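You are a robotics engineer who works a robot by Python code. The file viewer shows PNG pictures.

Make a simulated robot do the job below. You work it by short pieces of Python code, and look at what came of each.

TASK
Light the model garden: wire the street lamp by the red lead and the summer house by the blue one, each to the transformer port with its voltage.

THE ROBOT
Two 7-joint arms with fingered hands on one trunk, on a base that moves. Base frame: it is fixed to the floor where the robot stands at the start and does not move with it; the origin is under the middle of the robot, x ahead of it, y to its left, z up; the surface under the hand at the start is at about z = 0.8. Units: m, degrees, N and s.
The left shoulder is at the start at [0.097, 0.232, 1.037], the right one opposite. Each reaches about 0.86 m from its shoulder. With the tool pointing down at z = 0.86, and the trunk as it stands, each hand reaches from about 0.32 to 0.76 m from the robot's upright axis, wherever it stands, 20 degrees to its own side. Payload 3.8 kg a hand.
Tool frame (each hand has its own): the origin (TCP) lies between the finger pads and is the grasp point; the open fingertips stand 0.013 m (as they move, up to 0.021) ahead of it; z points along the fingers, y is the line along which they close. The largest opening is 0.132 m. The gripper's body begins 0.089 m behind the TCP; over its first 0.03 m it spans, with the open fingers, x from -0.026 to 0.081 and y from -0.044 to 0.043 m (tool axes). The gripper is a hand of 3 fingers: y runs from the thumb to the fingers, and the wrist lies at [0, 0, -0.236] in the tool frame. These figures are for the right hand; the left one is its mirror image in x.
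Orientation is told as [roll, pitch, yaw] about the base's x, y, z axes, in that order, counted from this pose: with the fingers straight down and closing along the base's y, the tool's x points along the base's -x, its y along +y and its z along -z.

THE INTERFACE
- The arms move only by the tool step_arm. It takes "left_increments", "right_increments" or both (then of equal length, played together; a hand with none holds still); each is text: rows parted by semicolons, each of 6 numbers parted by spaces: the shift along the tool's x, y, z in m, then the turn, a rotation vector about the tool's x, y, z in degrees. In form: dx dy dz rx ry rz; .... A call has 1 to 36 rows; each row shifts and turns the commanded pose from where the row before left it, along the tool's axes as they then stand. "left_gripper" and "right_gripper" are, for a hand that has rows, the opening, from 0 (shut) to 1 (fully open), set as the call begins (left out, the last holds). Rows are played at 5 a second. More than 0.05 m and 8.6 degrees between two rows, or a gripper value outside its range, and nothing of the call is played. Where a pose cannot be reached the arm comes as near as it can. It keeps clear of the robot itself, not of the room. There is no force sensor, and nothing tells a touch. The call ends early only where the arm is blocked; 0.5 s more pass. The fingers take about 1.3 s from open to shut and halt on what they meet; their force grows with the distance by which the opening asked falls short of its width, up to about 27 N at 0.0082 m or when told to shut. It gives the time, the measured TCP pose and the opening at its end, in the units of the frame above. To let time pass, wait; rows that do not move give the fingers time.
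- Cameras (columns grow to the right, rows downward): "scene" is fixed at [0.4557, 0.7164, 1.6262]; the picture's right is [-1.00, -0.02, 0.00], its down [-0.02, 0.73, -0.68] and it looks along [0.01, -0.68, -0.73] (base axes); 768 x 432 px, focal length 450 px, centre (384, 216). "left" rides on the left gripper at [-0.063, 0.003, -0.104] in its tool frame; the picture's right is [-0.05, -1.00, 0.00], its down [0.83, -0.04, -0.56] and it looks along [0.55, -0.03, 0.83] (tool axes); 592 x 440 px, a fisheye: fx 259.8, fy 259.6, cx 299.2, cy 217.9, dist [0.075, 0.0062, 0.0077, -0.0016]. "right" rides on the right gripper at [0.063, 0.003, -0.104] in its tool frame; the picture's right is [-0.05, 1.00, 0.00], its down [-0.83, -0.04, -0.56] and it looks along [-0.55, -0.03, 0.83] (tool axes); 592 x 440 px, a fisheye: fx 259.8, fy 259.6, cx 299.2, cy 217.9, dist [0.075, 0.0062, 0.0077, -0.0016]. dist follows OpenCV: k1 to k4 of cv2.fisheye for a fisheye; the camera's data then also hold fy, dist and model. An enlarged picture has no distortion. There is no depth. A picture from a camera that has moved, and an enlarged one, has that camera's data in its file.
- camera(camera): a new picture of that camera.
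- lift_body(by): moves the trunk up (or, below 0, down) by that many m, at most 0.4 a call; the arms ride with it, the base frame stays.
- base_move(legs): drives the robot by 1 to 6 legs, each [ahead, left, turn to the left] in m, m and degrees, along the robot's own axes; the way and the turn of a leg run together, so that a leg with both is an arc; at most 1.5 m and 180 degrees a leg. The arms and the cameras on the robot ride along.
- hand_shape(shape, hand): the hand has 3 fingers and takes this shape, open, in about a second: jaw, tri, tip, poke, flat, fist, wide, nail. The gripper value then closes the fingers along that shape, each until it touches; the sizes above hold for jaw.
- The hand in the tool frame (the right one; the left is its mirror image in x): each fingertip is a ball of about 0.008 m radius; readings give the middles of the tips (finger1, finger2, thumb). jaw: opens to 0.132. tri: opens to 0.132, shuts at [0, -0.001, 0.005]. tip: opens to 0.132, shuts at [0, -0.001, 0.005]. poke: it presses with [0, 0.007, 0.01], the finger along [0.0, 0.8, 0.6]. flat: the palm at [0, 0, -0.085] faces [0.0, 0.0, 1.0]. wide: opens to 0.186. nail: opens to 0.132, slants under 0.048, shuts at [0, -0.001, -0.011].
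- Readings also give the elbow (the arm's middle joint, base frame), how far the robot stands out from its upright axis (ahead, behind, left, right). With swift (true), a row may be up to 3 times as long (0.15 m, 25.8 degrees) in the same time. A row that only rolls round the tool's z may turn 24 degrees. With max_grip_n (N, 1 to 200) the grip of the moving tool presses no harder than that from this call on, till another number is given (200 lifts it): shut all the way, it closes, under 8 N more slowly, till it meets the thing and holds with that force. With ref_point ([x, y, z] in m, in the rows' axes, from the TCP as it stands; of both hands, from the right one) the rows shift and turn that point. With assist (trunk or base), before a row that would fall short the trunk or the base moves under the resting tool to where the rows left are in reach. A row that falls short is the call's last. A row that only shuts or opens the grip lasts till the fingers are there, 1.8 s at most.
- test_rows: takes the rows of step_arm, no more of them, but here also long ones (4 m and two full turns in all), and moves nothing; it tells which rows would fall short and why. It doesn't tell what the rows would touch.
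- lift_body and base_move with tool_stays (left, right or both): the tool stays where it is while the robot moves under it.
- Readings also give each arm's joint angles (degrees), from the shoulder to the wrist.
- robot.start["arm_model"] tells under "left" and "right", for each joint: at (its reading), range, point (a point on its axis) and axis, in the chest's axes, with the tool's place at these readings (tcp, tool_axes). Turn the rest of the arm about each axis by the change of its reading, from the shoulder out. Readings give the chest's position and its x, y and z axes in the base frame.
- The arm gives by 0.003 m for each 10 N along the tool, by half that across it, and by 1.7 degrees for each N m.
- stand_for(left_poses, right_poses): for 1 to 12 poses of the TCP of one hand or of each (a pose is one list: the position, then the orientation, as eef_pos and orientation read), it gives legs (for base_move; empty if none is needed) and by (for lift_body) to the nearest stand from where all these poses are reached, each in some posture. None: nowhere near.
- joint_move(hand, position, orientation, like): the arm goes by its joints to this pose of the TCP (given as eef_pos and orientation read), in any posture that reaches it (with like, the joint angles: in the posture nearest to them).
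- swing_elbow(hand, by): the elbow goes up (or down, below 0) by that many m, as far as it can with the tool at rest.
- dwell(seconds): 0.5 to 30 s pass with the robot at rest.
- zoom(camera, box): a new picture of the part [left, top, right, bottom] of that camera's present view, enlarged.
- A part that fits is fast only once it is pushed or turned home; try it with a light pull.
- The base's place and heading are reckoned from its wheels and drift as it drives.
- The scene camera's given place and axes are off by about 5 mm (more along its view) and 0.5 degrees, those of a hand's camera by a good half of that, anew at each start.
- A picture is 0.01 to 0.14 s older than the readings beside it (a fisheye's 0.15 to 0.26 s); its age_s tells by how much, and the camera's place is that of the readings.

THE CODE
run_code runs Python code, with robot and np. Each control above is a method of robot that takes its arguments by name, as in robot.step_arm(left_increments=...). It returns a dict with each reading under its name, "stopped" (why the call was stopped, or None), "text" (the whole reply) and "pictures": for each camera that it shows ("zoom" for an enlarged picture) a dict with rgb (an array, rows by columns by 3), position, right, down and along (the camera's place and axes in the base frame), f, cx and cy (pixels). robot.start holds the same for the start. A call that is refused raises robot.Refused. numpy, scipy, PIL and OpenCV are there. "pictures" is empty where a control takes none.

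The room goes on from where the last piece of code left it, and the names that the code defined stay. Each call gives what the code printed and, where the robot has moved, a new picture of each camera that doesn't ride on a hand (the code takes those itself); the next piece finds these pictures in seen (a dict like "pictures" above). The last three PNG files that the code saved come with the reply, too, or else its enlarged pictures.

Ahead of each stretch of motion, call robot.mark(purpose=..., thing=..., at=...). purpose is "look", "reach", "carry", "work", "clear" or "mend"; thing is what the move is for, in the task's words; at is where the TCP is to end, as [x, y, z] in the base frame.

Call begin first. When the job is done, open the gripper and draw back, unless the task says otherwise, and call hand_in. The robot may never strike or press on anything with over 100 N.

Request:
begin()

```text
The code runs in /workdir/runs/start0.
time_s: 0.0
left_eef_pos: [0.5268, 0.2678, 1.0647]
left_orientation: [0.0, -0.1, -0.1]
left_width: 0.132
left_shape: jaw
left_fingertips: [[-0.0124, 0.0742, 0.005], [0.0119, 0.0744, 0.0044], [0.0004, -0.0752, 0.0047]]
left_joint angles: [138.9, 74.6, -72.0, 82.3, -70.0, 115.2, -45.9]
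left_elbow: [0.318, 0.4329, 1.1655]
right_eef_pos: [0.5111, -0.1531, 1.0217]
right_orientation: [-0.1, 0.0, 0.0]
right_width: 0.1319
right_shape: jaw
right_fingertips: [[0.0121, 0.0742, 0.0054], [-0.0112, 0.0746, 0.0053], [0.0003, -0.0747, 0.0044]]
right_joint angles: [127.4, 61.1, -56.6, 91.1, 106.0, -115.2, -25.4]
right_elbow: [0.368, -0.3817, 1.1256]
trunk travel left (down, up): [-0.325, 0.157]
robot x, y, heading: [0.0025, -0.0026, -0.1]
stands out: [0.615, 0.283, 0.499, 0.456]
chest position: [0.0509, -0.0, 1.0257]
chest axes: [[0.8578, 0.0, -0.514], [0.0, 1.0, 0.0], [0.514, 0.0, 0.8578]]
at 0 s; pictures: scene
```

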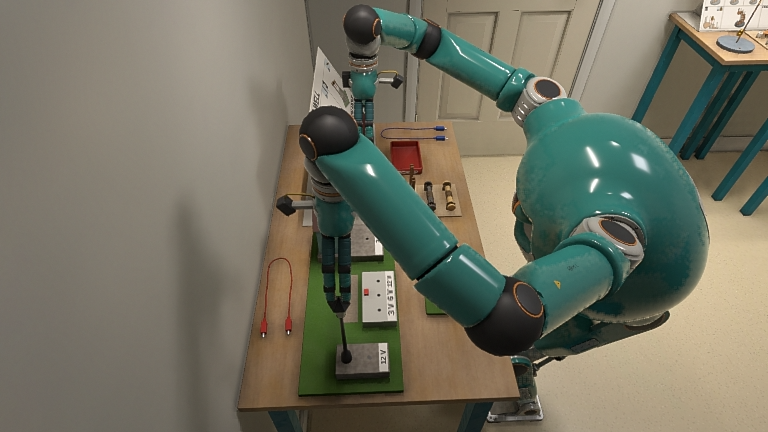

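```python
from PIL import Image
import json
print(robot.start.keys())
print(robot.start['text'] if 'text' in robot.start else '')
print(robot.start['arm_model'])
def sv(p,name,scale=1):
    im=Image.fromarray(p['rgb'].astype(np.uint8))
    if scale!=1: im=im.resize((int(im.width*scale),int(im.height*scale)),Image.LANCZOS)
    im.save(name)
L0=robot.camera(camera='left')['pictures']['left']
R0=robot.camera(camera='right')['pictures']['right']
sv(L0,'l.png',2);sv(R0,'r.png',2)
z=robot.zoom(camera='scene',box=[230,220,470,410])['pictures']['zoom']
sv(z,'z.png')
print({k:v for k,v in L0.items() if k!='rgb'})
print({k:v for k,v in z.items() if k!='rgb'},z['rgb'].shape)
```

```text
dict_keys(['stopped', 'text', 'time_s', 'left_eef_pos', 'left_orientation', 'left_width', 'left_shape', 'left_fingertips', 'left_joint angles', 'left_elbow', 'right_eef_pos', 'right_orientation', 'right_width', 'right_shape', 'right_fingertips', 'right_joint angles', 'right_elbow', 'trunk travel left (down, up)', 'robot x, y, heading', 'stands out', 'chest position', 'chest axes', 'pictures', 'arm_model'])
time_s: 0.0
left_eef_pos: [0.5268, 0.2678, 1.0647]
left_orientation: [0.0, -0.1, -0.1]
left_width: 0.132
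left_shape: jaw
left_fingertips: [[-0.0124, 0.0742, 0.005], [0.0119, 0.0744, 0.0044], [0.0004, -0.0752, 0.0047]]
left_joint angles: [138.9, 74.6, -72.0, 82.3, -70.0, 115.2, -45.9]
left_elbow: [0.318, 0.4329, 1.1655]
right_eef_pos: [0.5111, -0.1531, 1.0217]
right_orientation: [-0.1, 0.0, 0.0]
right_width: 0.1319
right_shape: jaw
right_fingertips: [[0.0121, 0.0742, 0.0054], [-0.0112, 0.0746, 0.0053], [0.0003, -0.0747, 0.0044]]
right_joint angles: [127.4, 61.1, -56.6, 91.1, 106.0, -115.2, -25.4]
right_elbow: [0.368, -0.3817, 1.1256]
trunk travel left (down, up): [-0.325, 0.157]
robot x, y, heading: [0.0025, -0.0026, -0.1]
stands out: [0.615, 0.283, 0.499, 0.456]
chest position: [0.0509, -0.0, 1.0257]
chest axes: [[0.8578, 0.0, -0.514], [0.0, 1.0, 0.0], [0.514, 0.0, 0.8578]]
{'left': {'at': [138.92, 74.57, -72.04, 82.27, -69.96, 115.16, -45.88], 'range': [[-66.0, 170.0], [-23.0, 147.0], [-147.0, 147.0], [2.0, 144.0], [-164.0, 164.0], [-115.0, 115.0], [-172.0, 172.0]], 'point': [[0.02, 0.1739, 0.0], [0.0334, 0.2323, 0.0342], [0.0677, 0.2986, 0.0958], [0.1563, 0.4315, 0.2579], [0.1978, 0.3945, 0.3407], [0.2664, 0.2671, 0.4821], [0.2947, 0.2671, 0.435]], 'axis': [[0.0, -0.9553, -0.2955], [-0.7538, -0.1942, 0.6277], [-0.3542, -0.6846, -0.6371], [0.8877, -0.0319, -0.4593], [-0.3391, 0.6295, -0.6991], [0.5968, 0.7184, 0.3574], [-0.5141, 0.0003, 0.8577]], 'slides': [False, False, False, False, False, False, False], 'tcp': [0.3879, 0.2671, 0.2794], 'tool_axes': [[-0.8577, -0.0007, -0.5141], [-0.0005, 1.0, -0.0006], [0.5141, -0.0003, -0.8577]]}, 'right': {'at': [127.45, 61.15, -56.6, 91.12, 105.98, -115.17, -25.38], 'range': [[-66.0, 170.0], [-23.0, 147.0], [-147.0, 147.0], [2.0, 144.0], [-164.0, 164.0], [-115.0, 115.0], [-172.0, 172.0]], 'point': [[0.02, -0.1739, 0.0], [0.0362, -0.2332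, 0.0313], [0.0915, -0.2849, 0.0916], [0.2242, -0.3814, 0.2493], [0.252, -0.3189, 0.3218], [0.2751, -0.1534, 0.436], [0.3034, -0.1534, 0.3888]], 'axis': [[0.0, -0.9553, 0.2955], [0.608, -0.2346, -0.7585], [0.5715, -0.5338, 0.6233], [-0.811, -0.2513, 0.5284], [0.1142, 0.8177, 0.5642], [0.7749, -0.4288, 0.4644], [0.5141, 0.0, -0.8577]], 'slides': [False, False, False, False, False, False, False], 'tcp': [0.3966, -0.1534, 0.2333], 'tool_axes': [[-0.8577, 0.0001, -0.5141], [0.0, 1.0, 0.0], [0.5141, 0.0, -0.8577]]}}
{'position': array([0.5907, 0.2703, 1.1699]), 'right': array([ 0.0533, -0.9986,  0.0021]), 'down': array([-0.831 , -0.0431,  0.5545]), 'along': array([-0.5537, -0.0313, -0.8322]), 'f': 259.8, 'cx': 299.2, 'cy': 217.9, 'fy': 259.6, 'dist': array([ 0.075 ,  0.0062,  0.0077, -0.0016]), 'model': 'fisheye', 'age_s': 0.223}
{'position': array([0.4557, 0.7164, 1.6262]), 'right': array([-0.9998, -0.0209,  0.    ]), 'down': array([-0.0152,  0.7291, -0.6842]), 'along': array([ 0.0143, -0.6841, -0.7293]), 'f': 1022.2, 'cx': 461.3, 'cy': -9.1, 'age_s': 0.09} (432, 768, 3)
at 0 s; pictures: l.png, r.png, z.png
```

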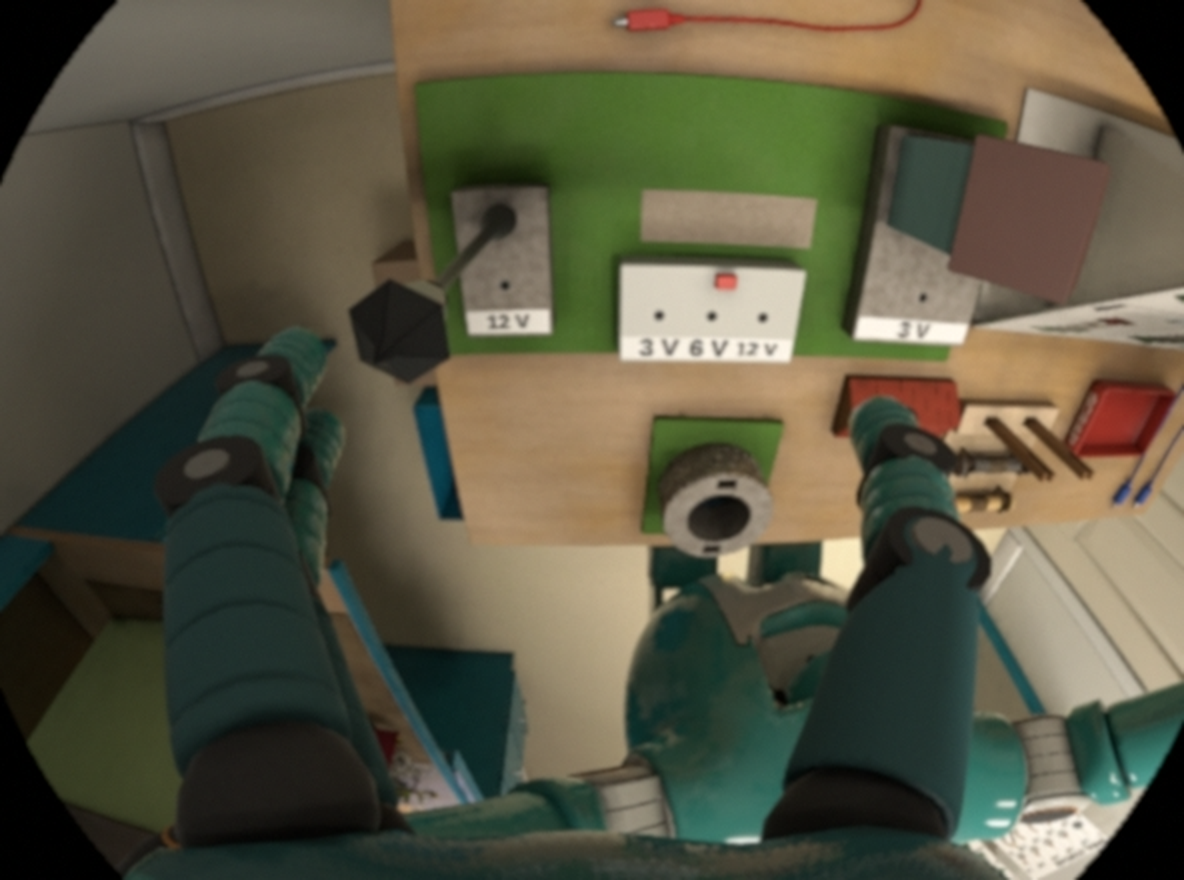

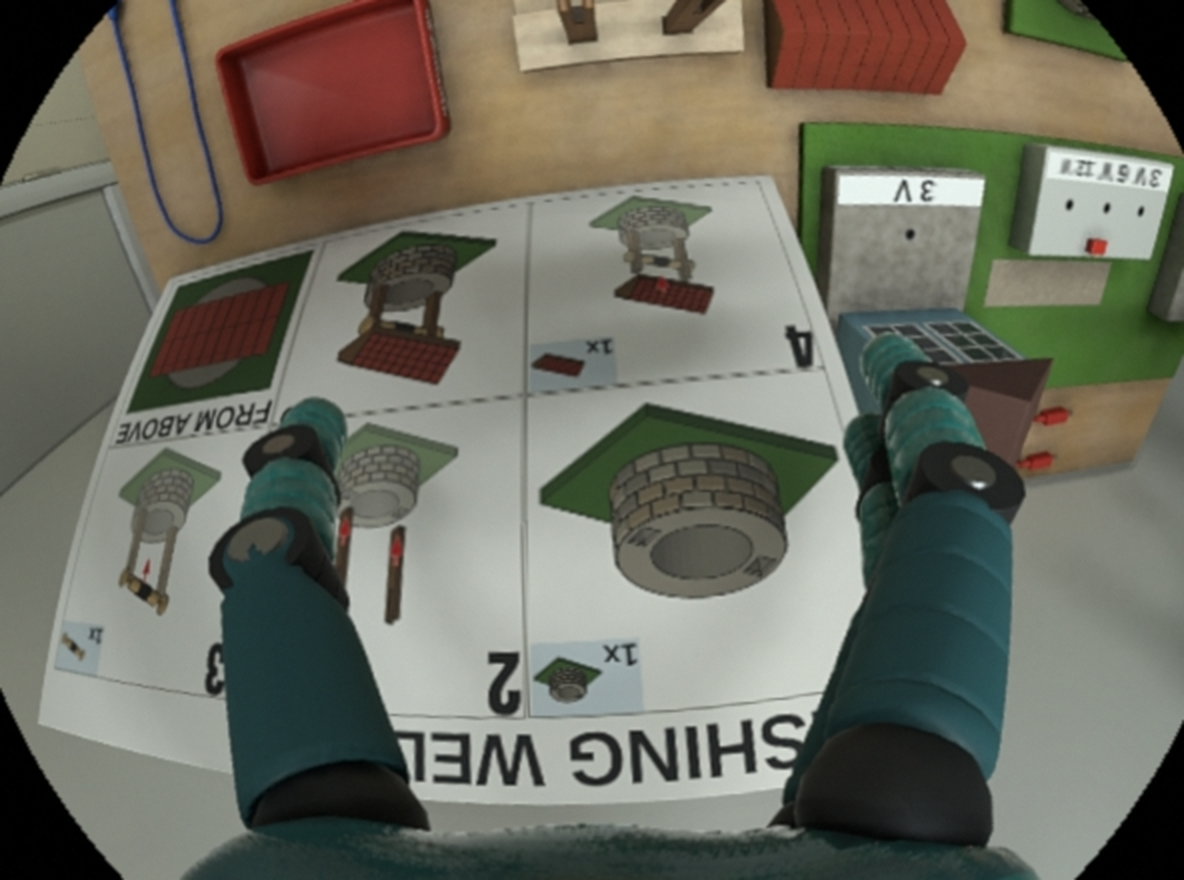

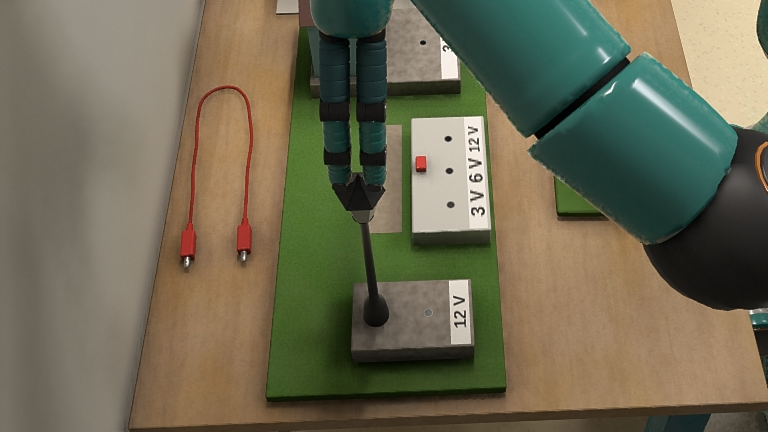

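```python
Z={}
def zm(cam,box,name):
    z=robot.zoom(camera=cam,box=box)['pictures']['zoom']
    Z[name]=z; sv(z,name+'.png'); return z
zm('scene',[250,305,314,341],'s_red')
zm('scene',[345,265,409,329],'s_tr')
zm('scene',[375,115,455,160],'s_blue')
for n in Z: print(n,{k:v for k,v in Z[n].items() if k!='rgb'},Z[n]['rgb'].shape)
```

```text
s_red {'position': array([0.4557, 0.7164, 1.6262]), 'right': array([-0.9998, -0.0209,  0.    ]), 'down': array([-0.0152,  0.7291, -0.6842]), 'along': array([ 0.0143, -0.6841, -0.7293]), 'f': 5394.9, 'cx': 1608.0, 'cy': -1068.0, 'age_s': 0.09} (432, 768, 3)
s_tr {'position': array([0.4557, 0.7164, 1.6262]), 'right': array([-0.9998, -0.0209,  0.    ]), 'down': array([-0.0152,  0.7291, -0.6842]), 'along': array([ 0.0143, -0.6841, -0.7293]), 'f': 3034.6, 'cx': 431.2, 'cy': -330.8, 'age_s': 0.09} (432, 768, 3)
s_blue {'position': array([0.4557, 0.7164, 1.6262]), 'right': array([-0.9998, -0.0209,  0.    ]), 'down': array([-0.0152,  0.7291, -0.6842]), 'along': array([ 0.0143, -0.6841, -0.7293]), 'f': 4315.9, 'cx': 86.4, 'cy': 969.6, 'age_s': 0.09} (432, 768, 3)
at 0 s; pictures: s_red.png, s_tr.png, s_blue.png
```

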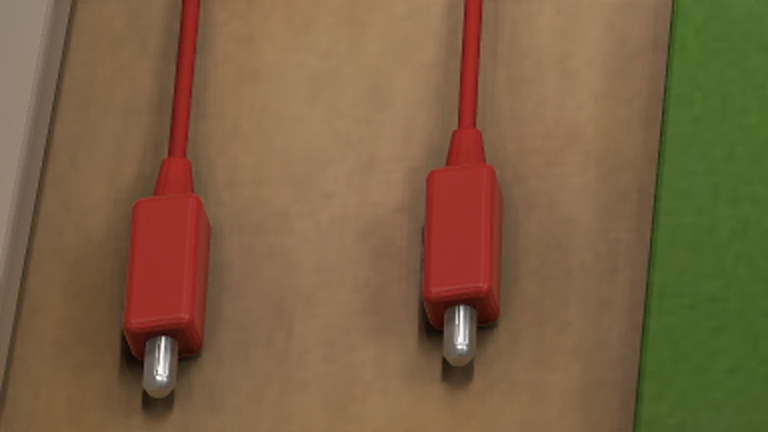

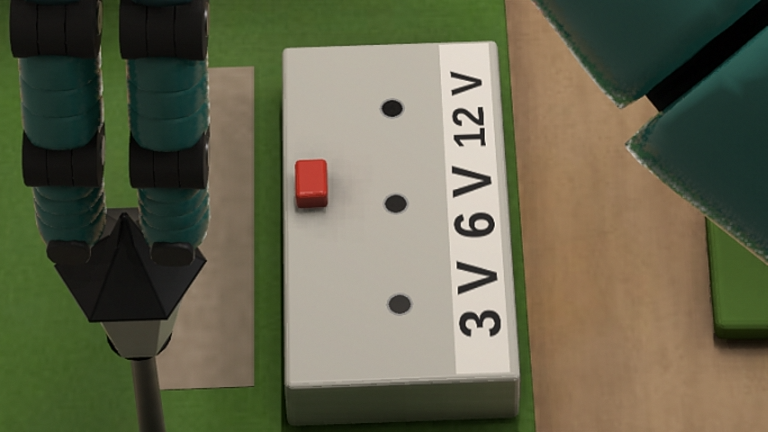

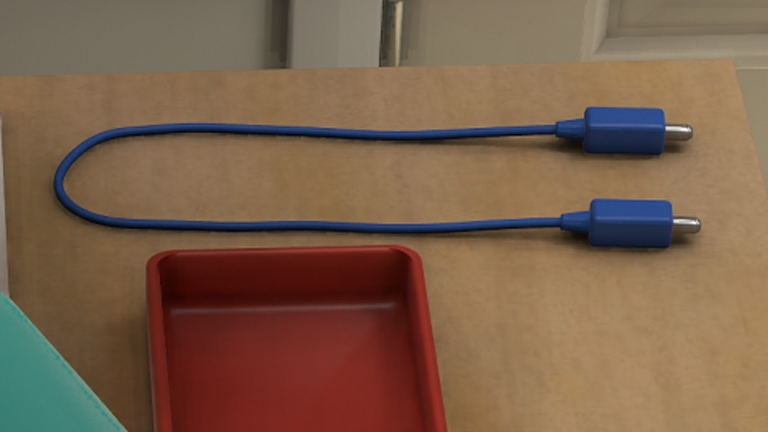

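```python
zm('left',[300,120,412,190],'l_tr')
zm('left',[165,80,290,195],'l_lamp')
zm('left',[410,50,570,185],'l_house')
for n in ['l_tr','l_lamp','l_house']: print(n,{k:v for k,v in Z[n].items() if k!='rgb'},Z[n]['rgb'].shape)
```

```text
l_tr {'position': array([0.5907, 0.2703, 1.1699]), 'right': array([ 0.0533, -0.9986,  0.0021]), 'down': array([-0.831 , -0.0431,  0.5545]), 'along': array([-0.5537, -0.0313, -0.8322]), 'f': 1255.5, 'cx': -4.2, 'cy': 622.3, 'age_s': 0.223} (592, 592, 3)
l_lamp {'position': array([0.5907, 0.2703, 1.1699]), 'right': array([ 0.0533, -0.9986,  0.0021]), 'down': array([-0.831 , -0.0431,  0.5545]), 'along': array([-0.5537, -0.0313, -0.8322]), 'f': 1045.2, 'cx': 628.7, 'cy': 665.3, 'age_s': 0.223} (592, 592, 3)
l_house {'position': array([0.5907, 0.2703, 1.1699]), 'right': array([ 0.0533, -0.9986,  0.0021]), 'down': array([-0.831 , -0.0431,  0.5545]), 'along': array([-0.5537, -0.0313, -0.8322]), 'f': 478.7, 'cx': -215.4, 'cy': 578.1, 'age_s': 0.223} (592, 592, 3)
at 0 s; pictures: l_tr.png, l_lamp.png, l_house.png
```

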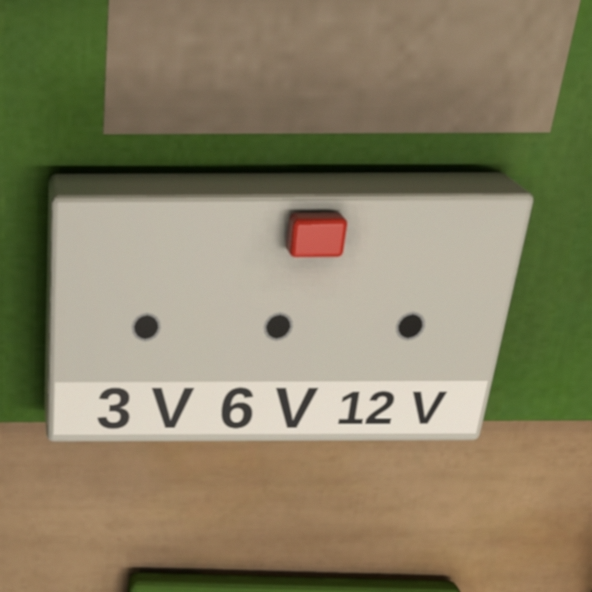

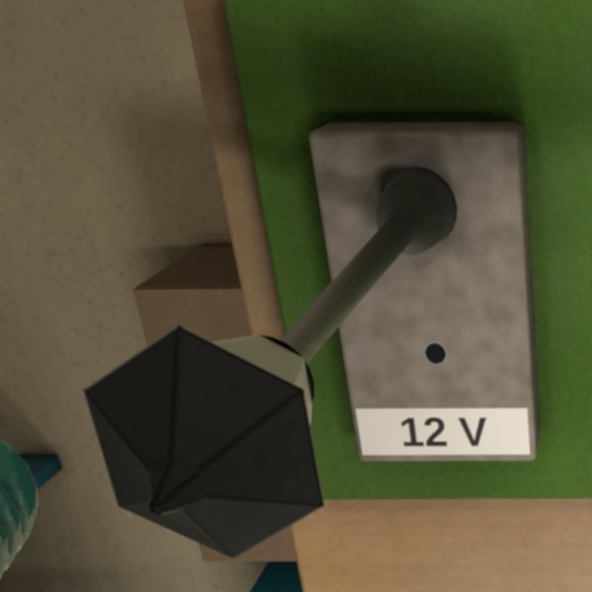

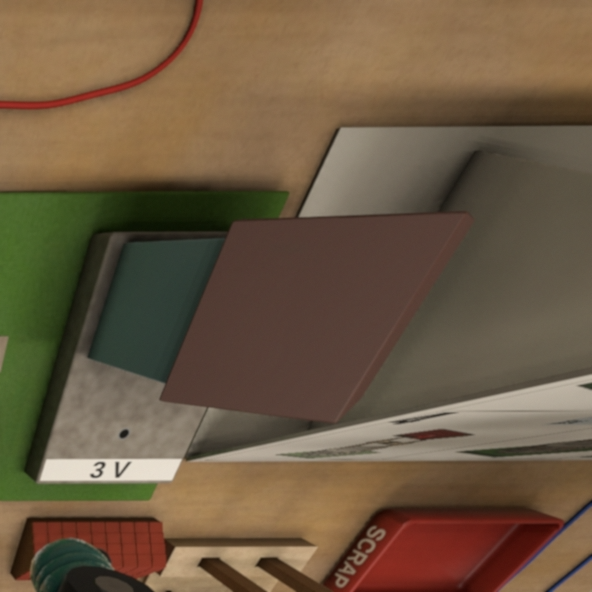

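```python
zm('right',[400,60,592,200],'r_tr')
zm('scene',[320,330,405,385],'s_lamp')
zm('scene',[300,205,410,275],'s_house')
for n in ['r_tr','s_lamp','s_house']: print(n,{k:v for k,v in Z[n].items() if k!='rgb'},Z[n]['rgb'].shape)
```

```text
r_tr {'position': array([ 0.4486, -0.1511,  1.1263]), 'right': array([ 0.0515,  0.9986, -0.0013]), 'down': array([ 0.831 , -0.0422,  0.5546]), 'along': array([ 0.5539, -0.0296, -0.8321]), 'f': 285.6, 'cx': -20.7, 'cy': 612.4, 'age_s': 0.244} (592, 592, 3)
s_lamp {'position': array([0.4557, 0.7164, 1.6262]), 'right': array([-0.9998, -0.0209,  0.    ]), 'down': array([-0.0152,  0.7291, -0.6842]), 'along': array([ 0.0143, -0.6841, -0.7293]), 'f': 3531.2, 'cx': 552.9, 'cy': -895.4, 'age_s': 0.09} (432, 768, 3)
s_house {'position': array([0.4557, 0.7164, 1.6262]), 'right': array([-0.9998, -0.0209,  0.    ]), 'down': array([-0.0152,  0.7291, -0.6842]), 'along': array([ 0.0143, -0.6841, -0.7293]), 'f': 2774.5, 'cx': 563.0, 'cy': 67.9, 'age_s': 0.09} (432, 768, 3)
at 0 s; pictures: r_tr.png, s_lamp.png, s_house.png
```

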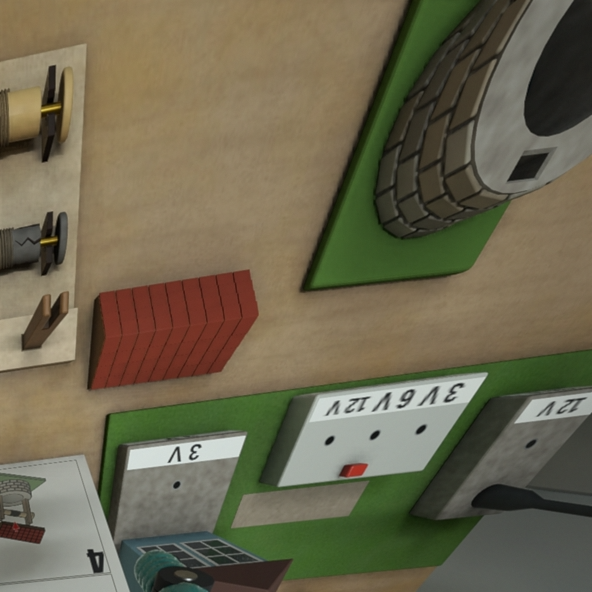

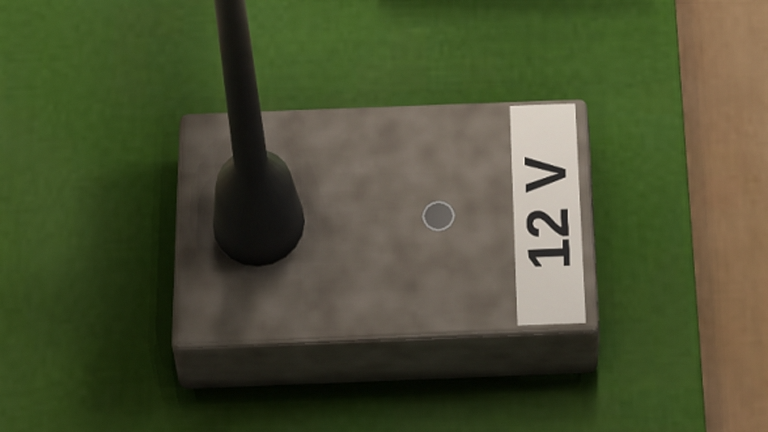

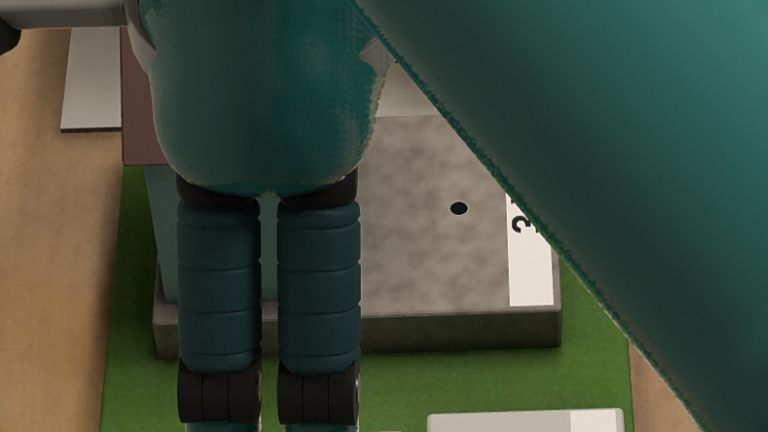

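```python
import cv2
from scipy.spatial.transform import Rotation as Rot
np.set_printoptions(precision=4,suppress=True,linewidth=160)
def ray(p,u,v):
    if p.get('model')=='fisheye':
        K=np.array([[p['f'],0,p['cx']],[0,p['fy'],p['cy']],[0,0,1]])
        xy=cv2.fisheye.undistortPoints(np.array([[[u,v]]],float),K,np.array(p['dist'],float))[0,0]
    else:
        xy=np.array([(u-p['cx'])/p['f'],(v-p['cy'])/p['f']])
    d=xy[0]*np.array(p['right'])+xy[1]*np.array(p['down'])+np.array(p['along'])
    return np.array(p['position'],float),d/np.linalg.norm(d)
def proj(p,X):
    X=np.array(X,float)-p['position']
    c=np.array([X@p['right'],X@p['down'],X@p['along']])
    if p.get('model')=='fisheye':
        r=np.hypot(c[0],c[1]);th=np.arctan2(r,c[2]);k=p['dist']
        td=th*(1+k[0]*th**2+k[1]*th**4+k[2]*th**6+k[3]*th**8)
        return np.array([p['cx']+p['f']*td*c[0]/r,p['cy']+p['fy']*td*c[1]/r])
    return np.array([p['cx']+p['f']*c[0]/c[2],p['cy']+p['f']*c[1]/c[2]])
def tri(obs):
    A=np.zeros((3,3));b=np.zeros(3);rs=[ray(*o) for o in obs]
    for o,d in rs:
        M=np.eye(3)-np.outer(d,d);A+=M;b+=M@o
    X=np.linalg.solve(A,b)
    return X,np.array([np.linalg.norm(np.cross(X-o,d)) for o,d in rs])
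def onz(p,u,v,z):
    o,d=ray(p,u,v);return o+d*(z-o[2])/d[2]
obs={
'3V':[(Z['s_tr'],399.5,304),(Z['l_tr'],146,327),(Z['r_tr'],421,429)],
'6V':[(Z['s_tr'],395.5,203.5),(Z['l_tr'],278,326),(Z['r_tr'],374.5,434.5)],
'12V':[(Z['s_tr'],391.5,108),(Z['l_tr'],410,325.5),(Z['r_tr'],329.5,440)],
'lamp':[(Z['s_lamp'],438.5,215.5),(Z['l_lamp'],435,353),(Z['r_tr'],531,443.5)],
'house':[(Z['s_house'],458.5,208),(Z['l_house'],124,433.5),(Z['r_tr'],176.5,484.5)]}
for k,o in obs.items(): print(k,*tri(o),tri(o[1:])[0],tri(o[:2])[0])
S0=robot.start['pictures']['scene']
print('lamp top',tri([(Z['s_tr'],124,212),(Z['l_lamp'],157,508)]))
print('lamp base',tri([(Z['s_lamp'],258,225),(Z['l_lamp'],416,208)]))
for z in (0.8,0.807,0.814):
  print(z,'red',onz(Z['s_red'],167,258,z),onz(Z['s_red'],461,228,z),'blue',onz(Z['s_blue'],624,125,z),onz(Z['s_blue'],631,218,z))
print('red tip', tri([(Z['s_red'],458,364),(L0,308,11)]))
print('red cone', tri([(Z['s_red'],467,128),(L0,342,9.5)]))
print('table corners',onz(S0,238,408,.8),onz(S0,519,398,.8),onz(S0,452,122,.8),onz(S0,288,125,.8))
```

```text
3V [0.4723 0.2269 0.8334] [0.0065 0.007  0.0012] [0.4714 0.2216 0.8393] [0.4709 0.2245 0.8272]
6V [0.4746 0.1906 0.8331] [0.0068 0.0073 0.001 ] [0.4734 0.1855 0.839 ] [0.4732 0.188  0.8273]
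12V [0.4768 0.1545 0.8331] [0.0073 0.0076 0.0008] [0.4756 0.1495 0.8392] [0.4757 0.1522 0.8286]
lamp [0.4882 0.3308 0.8335] [0.0049 0.0057 0.0017] [0.4875 0.3251 0.8392] [0.487  0.3296 0.8274]
house [0.5065 0.0341 0.8323] [0.0084 0.0086 0.0013] [0.5046 0.0294 0.8396] [0.5065 0.0397 0.8392]
lamp top (array([0.5299, 0.3331, 1.0384]), array([0.0044, 0.0044]))
lamp base (array([0.5304, 0.333 , 0.8258]), array([0.0043, 0.0043]))
0.8 red [0.7113 0.2567 0.8   ] [0.6621 0.25   0.8   ] blue [ 0.3069 -0.4345  0.8   ] [ 0.3078 -0.3854  0.8   ]
0.807 red [0.7091 0.2606 0.807 ] [0.6603 0.2539 0.807 ] blue [ 0.3081 -0.4247  0.807 ] [ 0.3091 -0.3761  0.807 ]
0.814 red [0.7069 0.2645 0.814 ] [0.6586 0.2579 0.814 ] blue [ 0.3094 -0.415   0.814 ] [ 0.3103 -0.3668  0.814 ]
red tip (array([0.6627, 0.2616, 0.7742]), array([0.002, 0.002]))
red cone (array([0.6684, 0.2163, 0.7759]), array([0.0019, 0.0019]))
table corners [0.7246 0.4204 0.8   ] [0.2159 0.3919 0.8   ] [ 0.2672 -0.467   0.8   ] [ 0.7785 -0.4404  0.8   ]
at 0 s; pictures: none, as the robot has not moved
```

```python
zm('left',[80,140,220,280],'l_fing')
zm('left',[390,170,530,310],'l_thumb')
zm('scene',[270,180,400,320],'s_hand')
```

```text
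at 0 s; pictures: l_fing.png, l_thumb.png, s_hand.png
```

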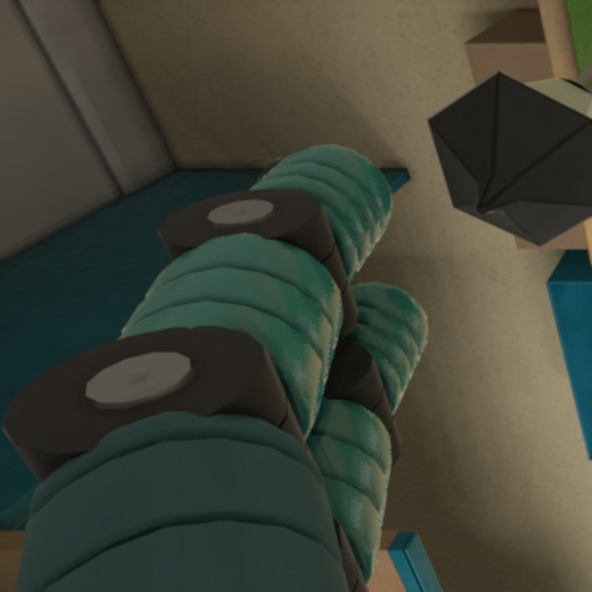

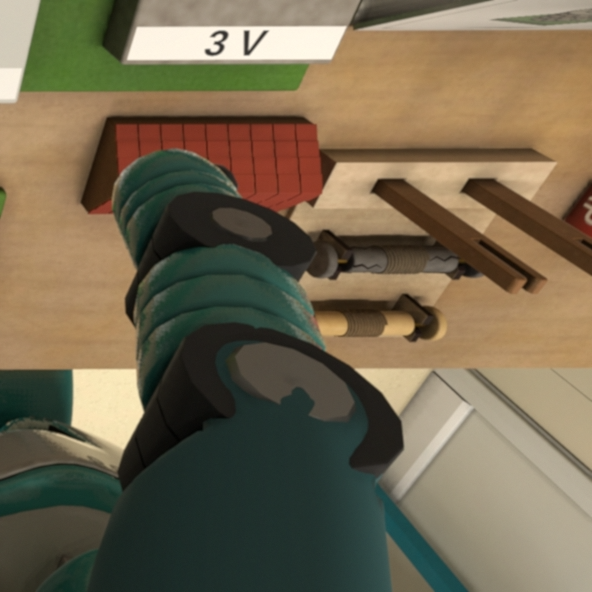

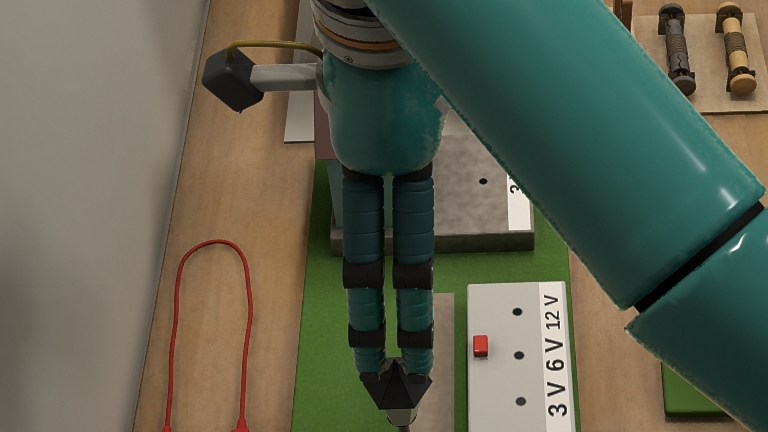

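```python
zm('left',[300,175,480,290],'l_well')
zm('right',[230,0,592,110],'r_kit')
zm('scene',[270,30,500,230],'s_kit')
```

```text
at 0 s; pictures: l_well.png, r_kit.png, s_kit.png
```

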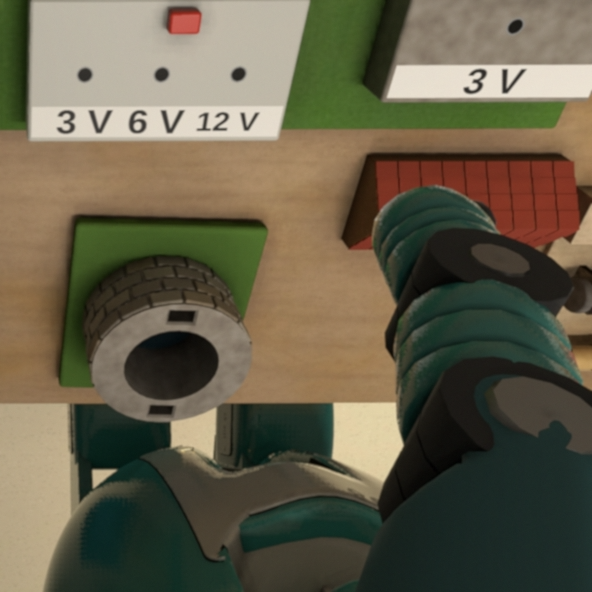

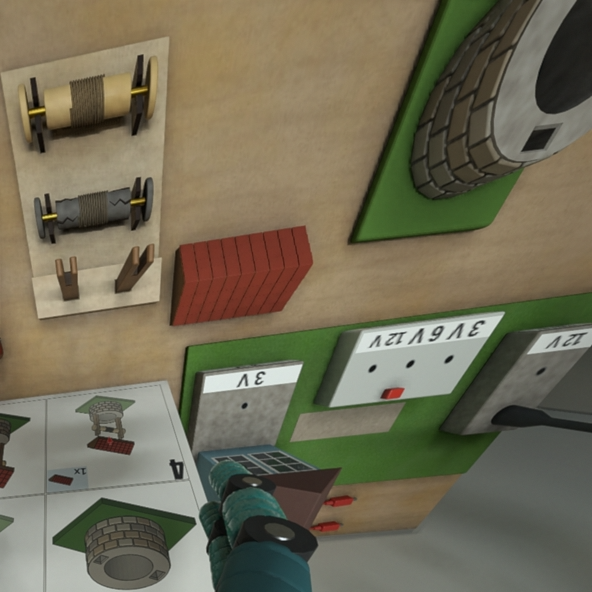

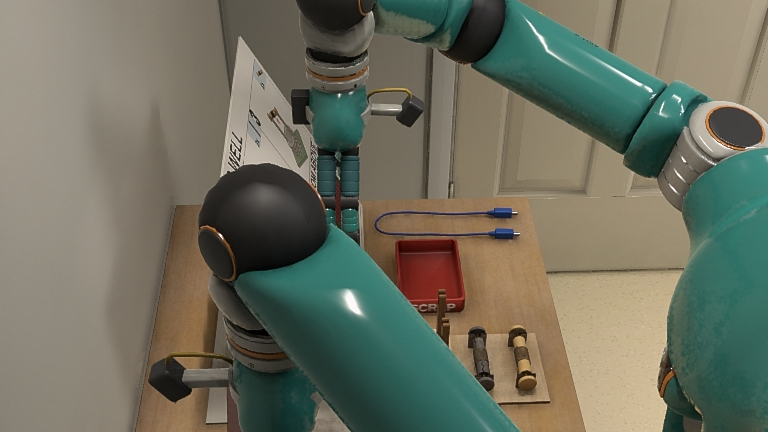

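```python
zm('left',[295,0,355,30],'l_red')
zm('right',[490,180,560,250],'r_red')
zm('left',[480,170,592,280],'l_blue')
for n in ['l_red','r_red','l_blue','l_well','r_kit','s_kit']: print(n,{k:v for k,v in Z[n].items() if k in('f','cx','cy')},Z[n]['rgb'].shape)
```

```text
l_red {'f': 2070.4, 'cx': 40.6, 'cy': 2238.8} (592, 592, 3)
r_red {'f': 1161.8, 'cx': -991.5, 'cy': 313.7} (592, 592, 3)
l_blue {'f': 652.8, 'cx': -519.5, 'cy': 268.2} (592, 592, 3)
l_well {'f': 730.3, 'cx': -2.5, 'cy': 246.6} (592, 592, 3)
r_kit {'f': 239.0, 'cx': 79.3, 'cy': 512.3} (592, 592, 3)
s_kit {'f': 971.1, 'cx': 381.8, 'cy': 401.8} (432, 768, 3)
at 0 s; pictures: l_red.png, r_red.png, l_blue.png
```

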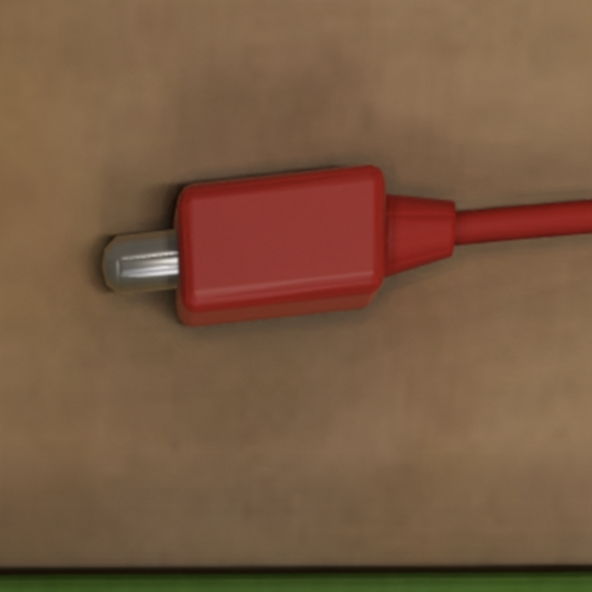

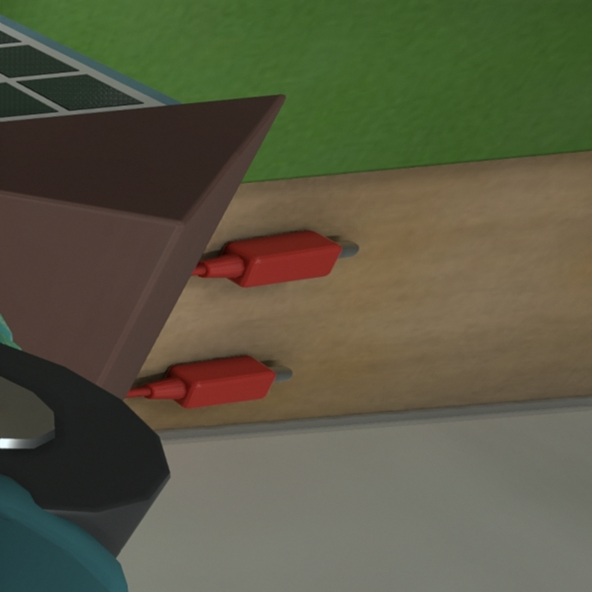

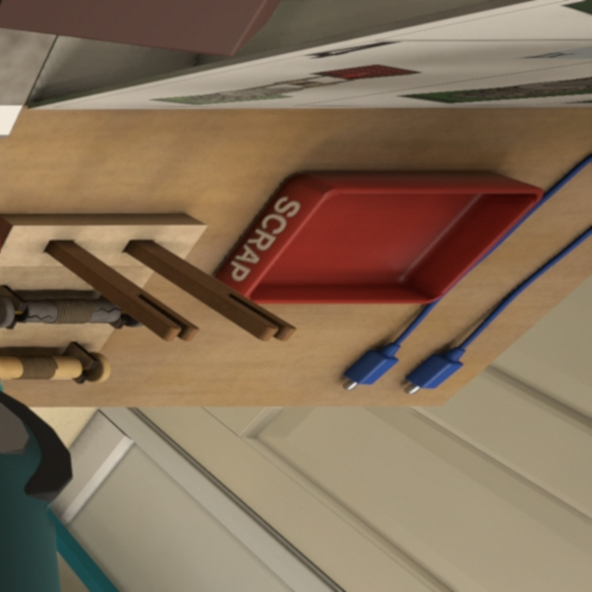

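```python
from scipy.optimize import least_squares
def Rtool(ori): return Rot.from_euler('xyz',ori,degrees=True).as_matrix()@np.diag([-1.,1,-1])
def adj(p,d):
    # d: offset in camera axes (3), rotvec in camera axes (3)
    M=np.array([p['right'],p['down'],p['along']],float).T
    U,_,Vt=np.linalg.svd(M);M=U@Vt
    M2=M@Rot.from_rotvec(d[3:]).as_matrix()
    q=dict(p);q['position']=np.array(p['position'])+M@d[:3];q['right'],q['down'],q['along']=M2.T
    return q
OB={k:[(c,)+tuple(x) for c,x in zip(['scene','left','right'],o)] for k,o in obs.items()}
OB['r1pin']=[('scene',Z['s_red'],459,350),('left',Z['l_red'],130,263),('right',Z['r_red'],348,249)]
OB['r1cone']=[('scene',Z['s_red'],467,134),('left',Z['l_red'],456,222),('right',Z['r_red'],205,268)]
OB['r2pin']=[('scene',Z['s_red'],159,381),('right',Z['r_red'],283,374)]
OB['r2cone']=[('scene',Z['s_red'],176,163),('right',Z['r_red'],151,391)]
OB['b1pin']=[('scene',Z['s_blue'],694,225.5),('left',Z['l_blue'],350,384)]
OB['b1cone']=[('scene',Z['s_blue'],562,222),('left',Z['l_blue'],396,346)]
OB['b2pin']=[('scene',Z['s_blue'],685,132),('left',Z['l_blue'],413,388)]
OB['b2cone']=[('scene',Z['s_blue'],557,129),('left',Z['l_blue'],461,351)]
OB['lamptop']=[('scene',Z['s_tr'],124,214),('left',Z['l_lamp'],157,508)]
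OB['wellslot']=[('left',Z['l_well'],181,316),('right',Z['r_tr'],530,166)]
OB['button']=[('scene',Z['s_tr'],311,177),('left',Z['l_tr'],319,237),('right',Z['r_tr'],356,471)]
names=list(OB)
X0=np.array([tri([o[1:] for o in OB[n]])[0] for n in names])
cams=['scene','left','right']
sig={'scene':[.004,.004,.007]+[np.radians(.4)]*3,'left':[.002,.002,.003]+[np.radians(.25)]*3,'right':[.002,.002,.003]+[np.radians(.25)]*3}
def res(x):
    D={c:x[6*i:6*i+6] for i,c in enumerate(cams)};X=x[18:].reshape(-1,3);r=[]
    for n,P in zip(names,X):
        for c,p,u,v in OB[n]:
            r+=list((proj(adj(p,D[c]),P)-[u,v])/(1.5 if n[0] in 'rb' else 0.8))
    for c in cams: r+=list(D[c]/sig[c])
    zs=np.array([X[names.index(n),2] for n in names if n[:2] in('r1','r2','b1','b2')]);r+=list((zs-zs.mean())/0.0004)
    zs=np.array([X[names.index(n),2] for n in ['3V','6V','12V']]);r+=list((zs-zs.mean())/0.0001)
    return np.array(r)
s=least_squares(res,np.r_[np.zeros(18),X0.ravel()],x_scale=0.001)
D={c:s.x[6*i:6*i+6] for i,c in enumerate(cams)}
PT=dict(zip(names,s.x[18:].reshape(-1,3)))
C=np.linalg.inv(s.jac.T@s.jac);sd=np.sqrt(np.diag(C))[18:].reshape(-1,3)
print(s.cost,np.abs(s.fun).max())
for c in cams: print(c,D[c][:3],np.degrees(D[c][3:]))
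for n,e in zip(names,sd): print(n,PT[n],e)
def A(name):
    c={'s':'scene','l':'left','r':'right'}[name[0]];return adj(Z[name],D[c])
print('post1 top',tri([(A('l_blue'),180,333),(A('r_kit'),146,250)]))
print('post2 top',tri([(A('l_blue'),278,333),(A('r_kit'),66,261)]))
print('roof ridge L',tri([(A('l_well'),381,204),(A('r_kit'),313,263)]))
print('house eave',tri([(A('l_house'),161,399),(A('r_red'),286,96)]))
print('house ridge',tri([(A('l_house'),340,421),(A('r_red'),183,221)]))
print('wellplate',tri([(A('l_well'),267,224),(A('r_kit'),355,242)]))
```

```text
16.539131068165375 1.999976874174241
scene [ 0.0034 -0.0017 -0.0046] [0.8    0.081  0.1366]
left [ 0.001  -0.0017  0.0001] [-0.1482  0.0177 -0.1789]
right [ 0.001  -0.0003 -0.0016] [ 0.1617 -0.0901  0.0587]
3V [0.4713 0.2214 0.8402] [0.0018 0.0017 0.0026]
6V [0.4735 0.1856 0.8402] [0.0018 0.0017 0.0026]
12V [0.4756 0.1497 0.8402] [0.0018 0.0016 0.0026]
lamp [0.4872 0.3244 0.8402] [0.0019 0.002  0.0027]
house [0.5047 0.03   0.8402] [0.0018 0.0016 0.0027]
r1pin [0.655  0.2615 0.8093] [0.002  0.0019 0.0029]
r1cone [0.6609 0.2204 0.8096] [0.002  0.0018 0.0029]
r2pin [0.7046 0.2684 0.8094] [0.0022 0.0019 0.0029]
r2cone [0.71   0.2271 0.8096] [0.0022 0.0018 0.0029]
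b1pin [ 0.2808 -0.4056  0.8093] [0.0029 0.0041 0.0029]
b1cone [ 0.3221 -0.4063  0.8095] [0.0027 0.0041 0.0029]
b2pin [ 0.2797 -0.4563  0.8093] [0.003  0.0044 0.0029]
b2cone [ 0.3207 -0.4568  0.8095] [0.0028 0.0044 0.0029]
lamptop [0.5301 0.3272 1.0446] [0.0016 0.0019 0.002 ]
wellslot [0.3466 0.1562 0.862 ] [0.0021 0.0017 0.0026]
button [0.4998 0.1809 0.8466] [0.0018 0.0017 0.0027]
post1 top (array([ 0.3953, -0.1052,  0.9066]), array([0.001, 0.001]))
post2 top (array([ 0.3975, -0.1569,  0.906 ]), array([0.0012, 0.0012]))
roof ridge L (array([0.3985, 0.0538, 0.8324]), array([0.0065, 0.0065]))
house eave (array([0.5451, 0.0816, 0.9251]), array([0.0003, 0.0003]))
house ridge (array([0.5477, 0.0321, 0.9642]), array([0.0002, 0.0002]))
wellplate (array([0.3772, 0.1018, 0.8125]), array([0.0006, 0.0006]))
at 0 s; pictures: none, as the robot has not moved
```

```python
p=A('l_red')
zt=0.8155
c=[onz(p,*uv,zt) for uv in [(181,186),(384,164),(384,288),(181,311)]]
print(np.array(c));print('len',np.linalg.norm(c[1]-c[0]),np.linalg.norm(c[2]-c[3]),'w',np.linalg.norm(c[3]-c[0]),np.linalg.norm(c[2]-c[1]))
zc=0.8095
print('pin dia',np.linalg.norm(onz(p,150,232,zc)-onz(p,150,291,zc)),'tip',onz(p,103,265,zc),'cone end',onz(p,456,222,zc),'cone d',np.linalg.norm(onz(p,390,197,zc)-onz(p,390,275,zc)),np.linalg.norm(onz(p,452,201,zc)-onz(p,452,257,zc)),'cord',np.linalg.norm(onz(p,520,206,zc)-onz(p,520,238,zc)))
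p=A('s_red')
c=[onz(p,*uv,zt) for uv in [(427,168),(497,165),(494,294),(423,297)]]
print(np.array(c));print('w',np.linalg.norm(c[1]-c[0]),np.linalg.norm(c[2]-c[3]),'len',np.linalg.norm(c[3]-c[0]),np.linalg.norm(c[2]-c[1]))
for h in (0.011,0.012,0.013,0.014): print(h,proj(p,c[2]-[0,0,h]),proj(p,c[3]-[0,0,h]))
p=A('s_blue')
c=[onz(p,*uv,zt) for uv in [(590,200),(670,201),(673,219),(591,218)]]
print(np.array(c))
for h in (0.011,0.012,0.013,0.014): print(h,proj(p,c[2]-[0,0,h]))
S0a=adj(S0,D['scene']);L0a=adj(L0,D['left']);R0a=adj(R0,D['right'])
print('table',[onz(S0a,*uv,.803) for uv in [(238,408),(519,398),(452,122),(288,125)]])
print('mat',[onz(S0a,*uv,.81) for uv in [(299,393),(404,390)]],onz(A('l_house'),288,192,.81))
print('tray',[onz(A('s_kit'),*uv,.828) for uv in [(395,240),(457,239),(466,298),(398,300)]])
print('well top',[onz(A('l_well'),*uv,.862) for uv in [(90,362),(251,358),(172,302),(165,420)]])
print('roof',[onz(A('r_kit'),*uv,.806) for uv in [(172,324),(283,311),(305,227),(181,247)]])
print('house roof',[onz(A('l_house'),*uv,z) for uv,z in [((233,222),.925),((470,213),.964)]])
print('poster',[onz(R0a,*uv,.805) for uv in [(386,88),(86,139)]],onz(A('l_house'),340,128,.805))
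print('poster top',tri([(A('s_kit'),239,37),(R0a,20,360)]))
print('feet',[onz(S0a,*uv,0.0) for uv in [(488,422),(543,421)]],'door',onz(S0a,490,156,0),'otherlegs',onz(S0a,632,128,0),onz(S0a,690,158,0))
print('cord red',[onz(S0a,*uv,.805)[:2] for uv in [(264,318),(267,285),(269,266),(279,258),(290,264),(291,285),(289,316)]])
print('cord blue',[onz(A('s_blue'),*uv,.805)[:2] for uv in [(560,222),(400,229),(120,221),(60,185),(120,133),(400,136),(556,129)]])
```

```text
[[0.6612 0.2557 0.8155]
 [0.6645 0.2309 0.8155]
 [0.6534 0.2293 0.8155]
 [0.6498 0.2546 0.8155]]
len 0.02495578179821069 0.02557601225057788 w 0.01144521914135112 0.01129398068420003
pin dia 0.00551987608317757 tip [0.6545 0.2647 0.8095] cone end [0.661  0.2204 0.8095] cone d 0.0072537613065311955 0.005202227467156369 cord 0.0029709431958137096
[[0.6648 0.2307 0.8155]
 [0.6529 0.2299 0.8155]
 [0.6494 0.2547 0.8155]
 [0.6613 0.2555 0.8155]]
w 0.011971276822901824 0.011918667449402572 len 0.024973733689556594 0.024988575105139053
0.011 [503.6371 327.1056] [433.253  330.0936]
0.012 [504.505  330.0869] [434.1764 333.0738]
0.013 [505.3715 333.0636] [435.0983 336.0494]
0.014 [506.2367 336.0356] [436.0187 339.0204]
[[ 0.3137 -0.4099  0.8155]
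 [ 0.2884 -0.4098  0.8155]
 [ 0.2881 -0.4003  0.8155]
 [ 0.3139 -0.4004  0.8155]]
0.011 [669.6298 247.4205]
0.012 [669.3253 249.9879]
0.013 [669.0212 252.5526]
0.014 [668.7173 255.1146]
table [array([0.7231, 0.4078, 0.803 ]), array([0.2106, 0.3805, 0.803 ]), array([ 0.2571, -0.5025,  0.803 ]), array([ 0.7798, -0.4769,  0.803 ])]
mat [array([0.6152, 0.3814, 0.81  ]), array([0.4221, 0.3723, 0.81  ])] [ 0.6404 -0.0236  0.81  ]
tray [array([ 0.4544, -0.3641,  0.828 ]), array([ 0.3695, -0.3678,  0.828 ]), array([ 0.3624, -0.2427,  0.828 ]), array([ 0.4495, -0.2372,  0.828 ])]
well top [array([0.3112, 0.201 , 0.862 ]), array([0.3193, 0.1108, 0.862 ]), array([0.3565, 0.1628, 0.862 ]), array([0.267, 0.15 , 0.862])]
roof [array([ 0.4263, -0.0513,  0.806 ]), array([0.4217, 0.0616, 0.806 ]), array([0.3632, 0.0571, 0.806 ]), array([ 0.3698, -0.052 ,  0.806 ])]
house roof [array([0.6144, 0.0866, 0.925 ]), array([0.6177, 0.0365, 0.964 ])]
poster [array([ 0.4791, -0.0479,  0.805 ]), array([ 0.5039, -0.4708,  0.805 ])] [ 0.6698 -0.0389  0.805 ]
poster top (array([ 0.6552, -0.462 ,  1.0667]), array([0.0012, 0.0012]))
feet [array([0.1004, 0.1389, 0.    ]), array([-0.0925,  0.132 ,  0.    ])] door [-0.1223 -1.3477  0.    ] otherlegs [-1.044  -1.6411  0.    ] [-1.2697 -1.3493  0.    ]
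cord red [array([0.7131, 0.2229]), array([0.7235, 0.1394]), array([0.7294, 0.0865]), array([0.7106, 0.0626]), array([0.682 , 0.0798]), array([0.6701, 0.1384]), array([0.6616, 0.2172])]
cord blue [array([ 0.3222, -0.4125]), array([ 0.3734, -0.4079]), array([ 0.4626, -0.4106]), array([ 0.4822, -0.4296]), array([ 0.4632, -0.4586]), array([ 0.3717, -0.4585]), array([ 0.3206, -0.4633])]
at 0 s; pictures: none, as the robot has not moved
```

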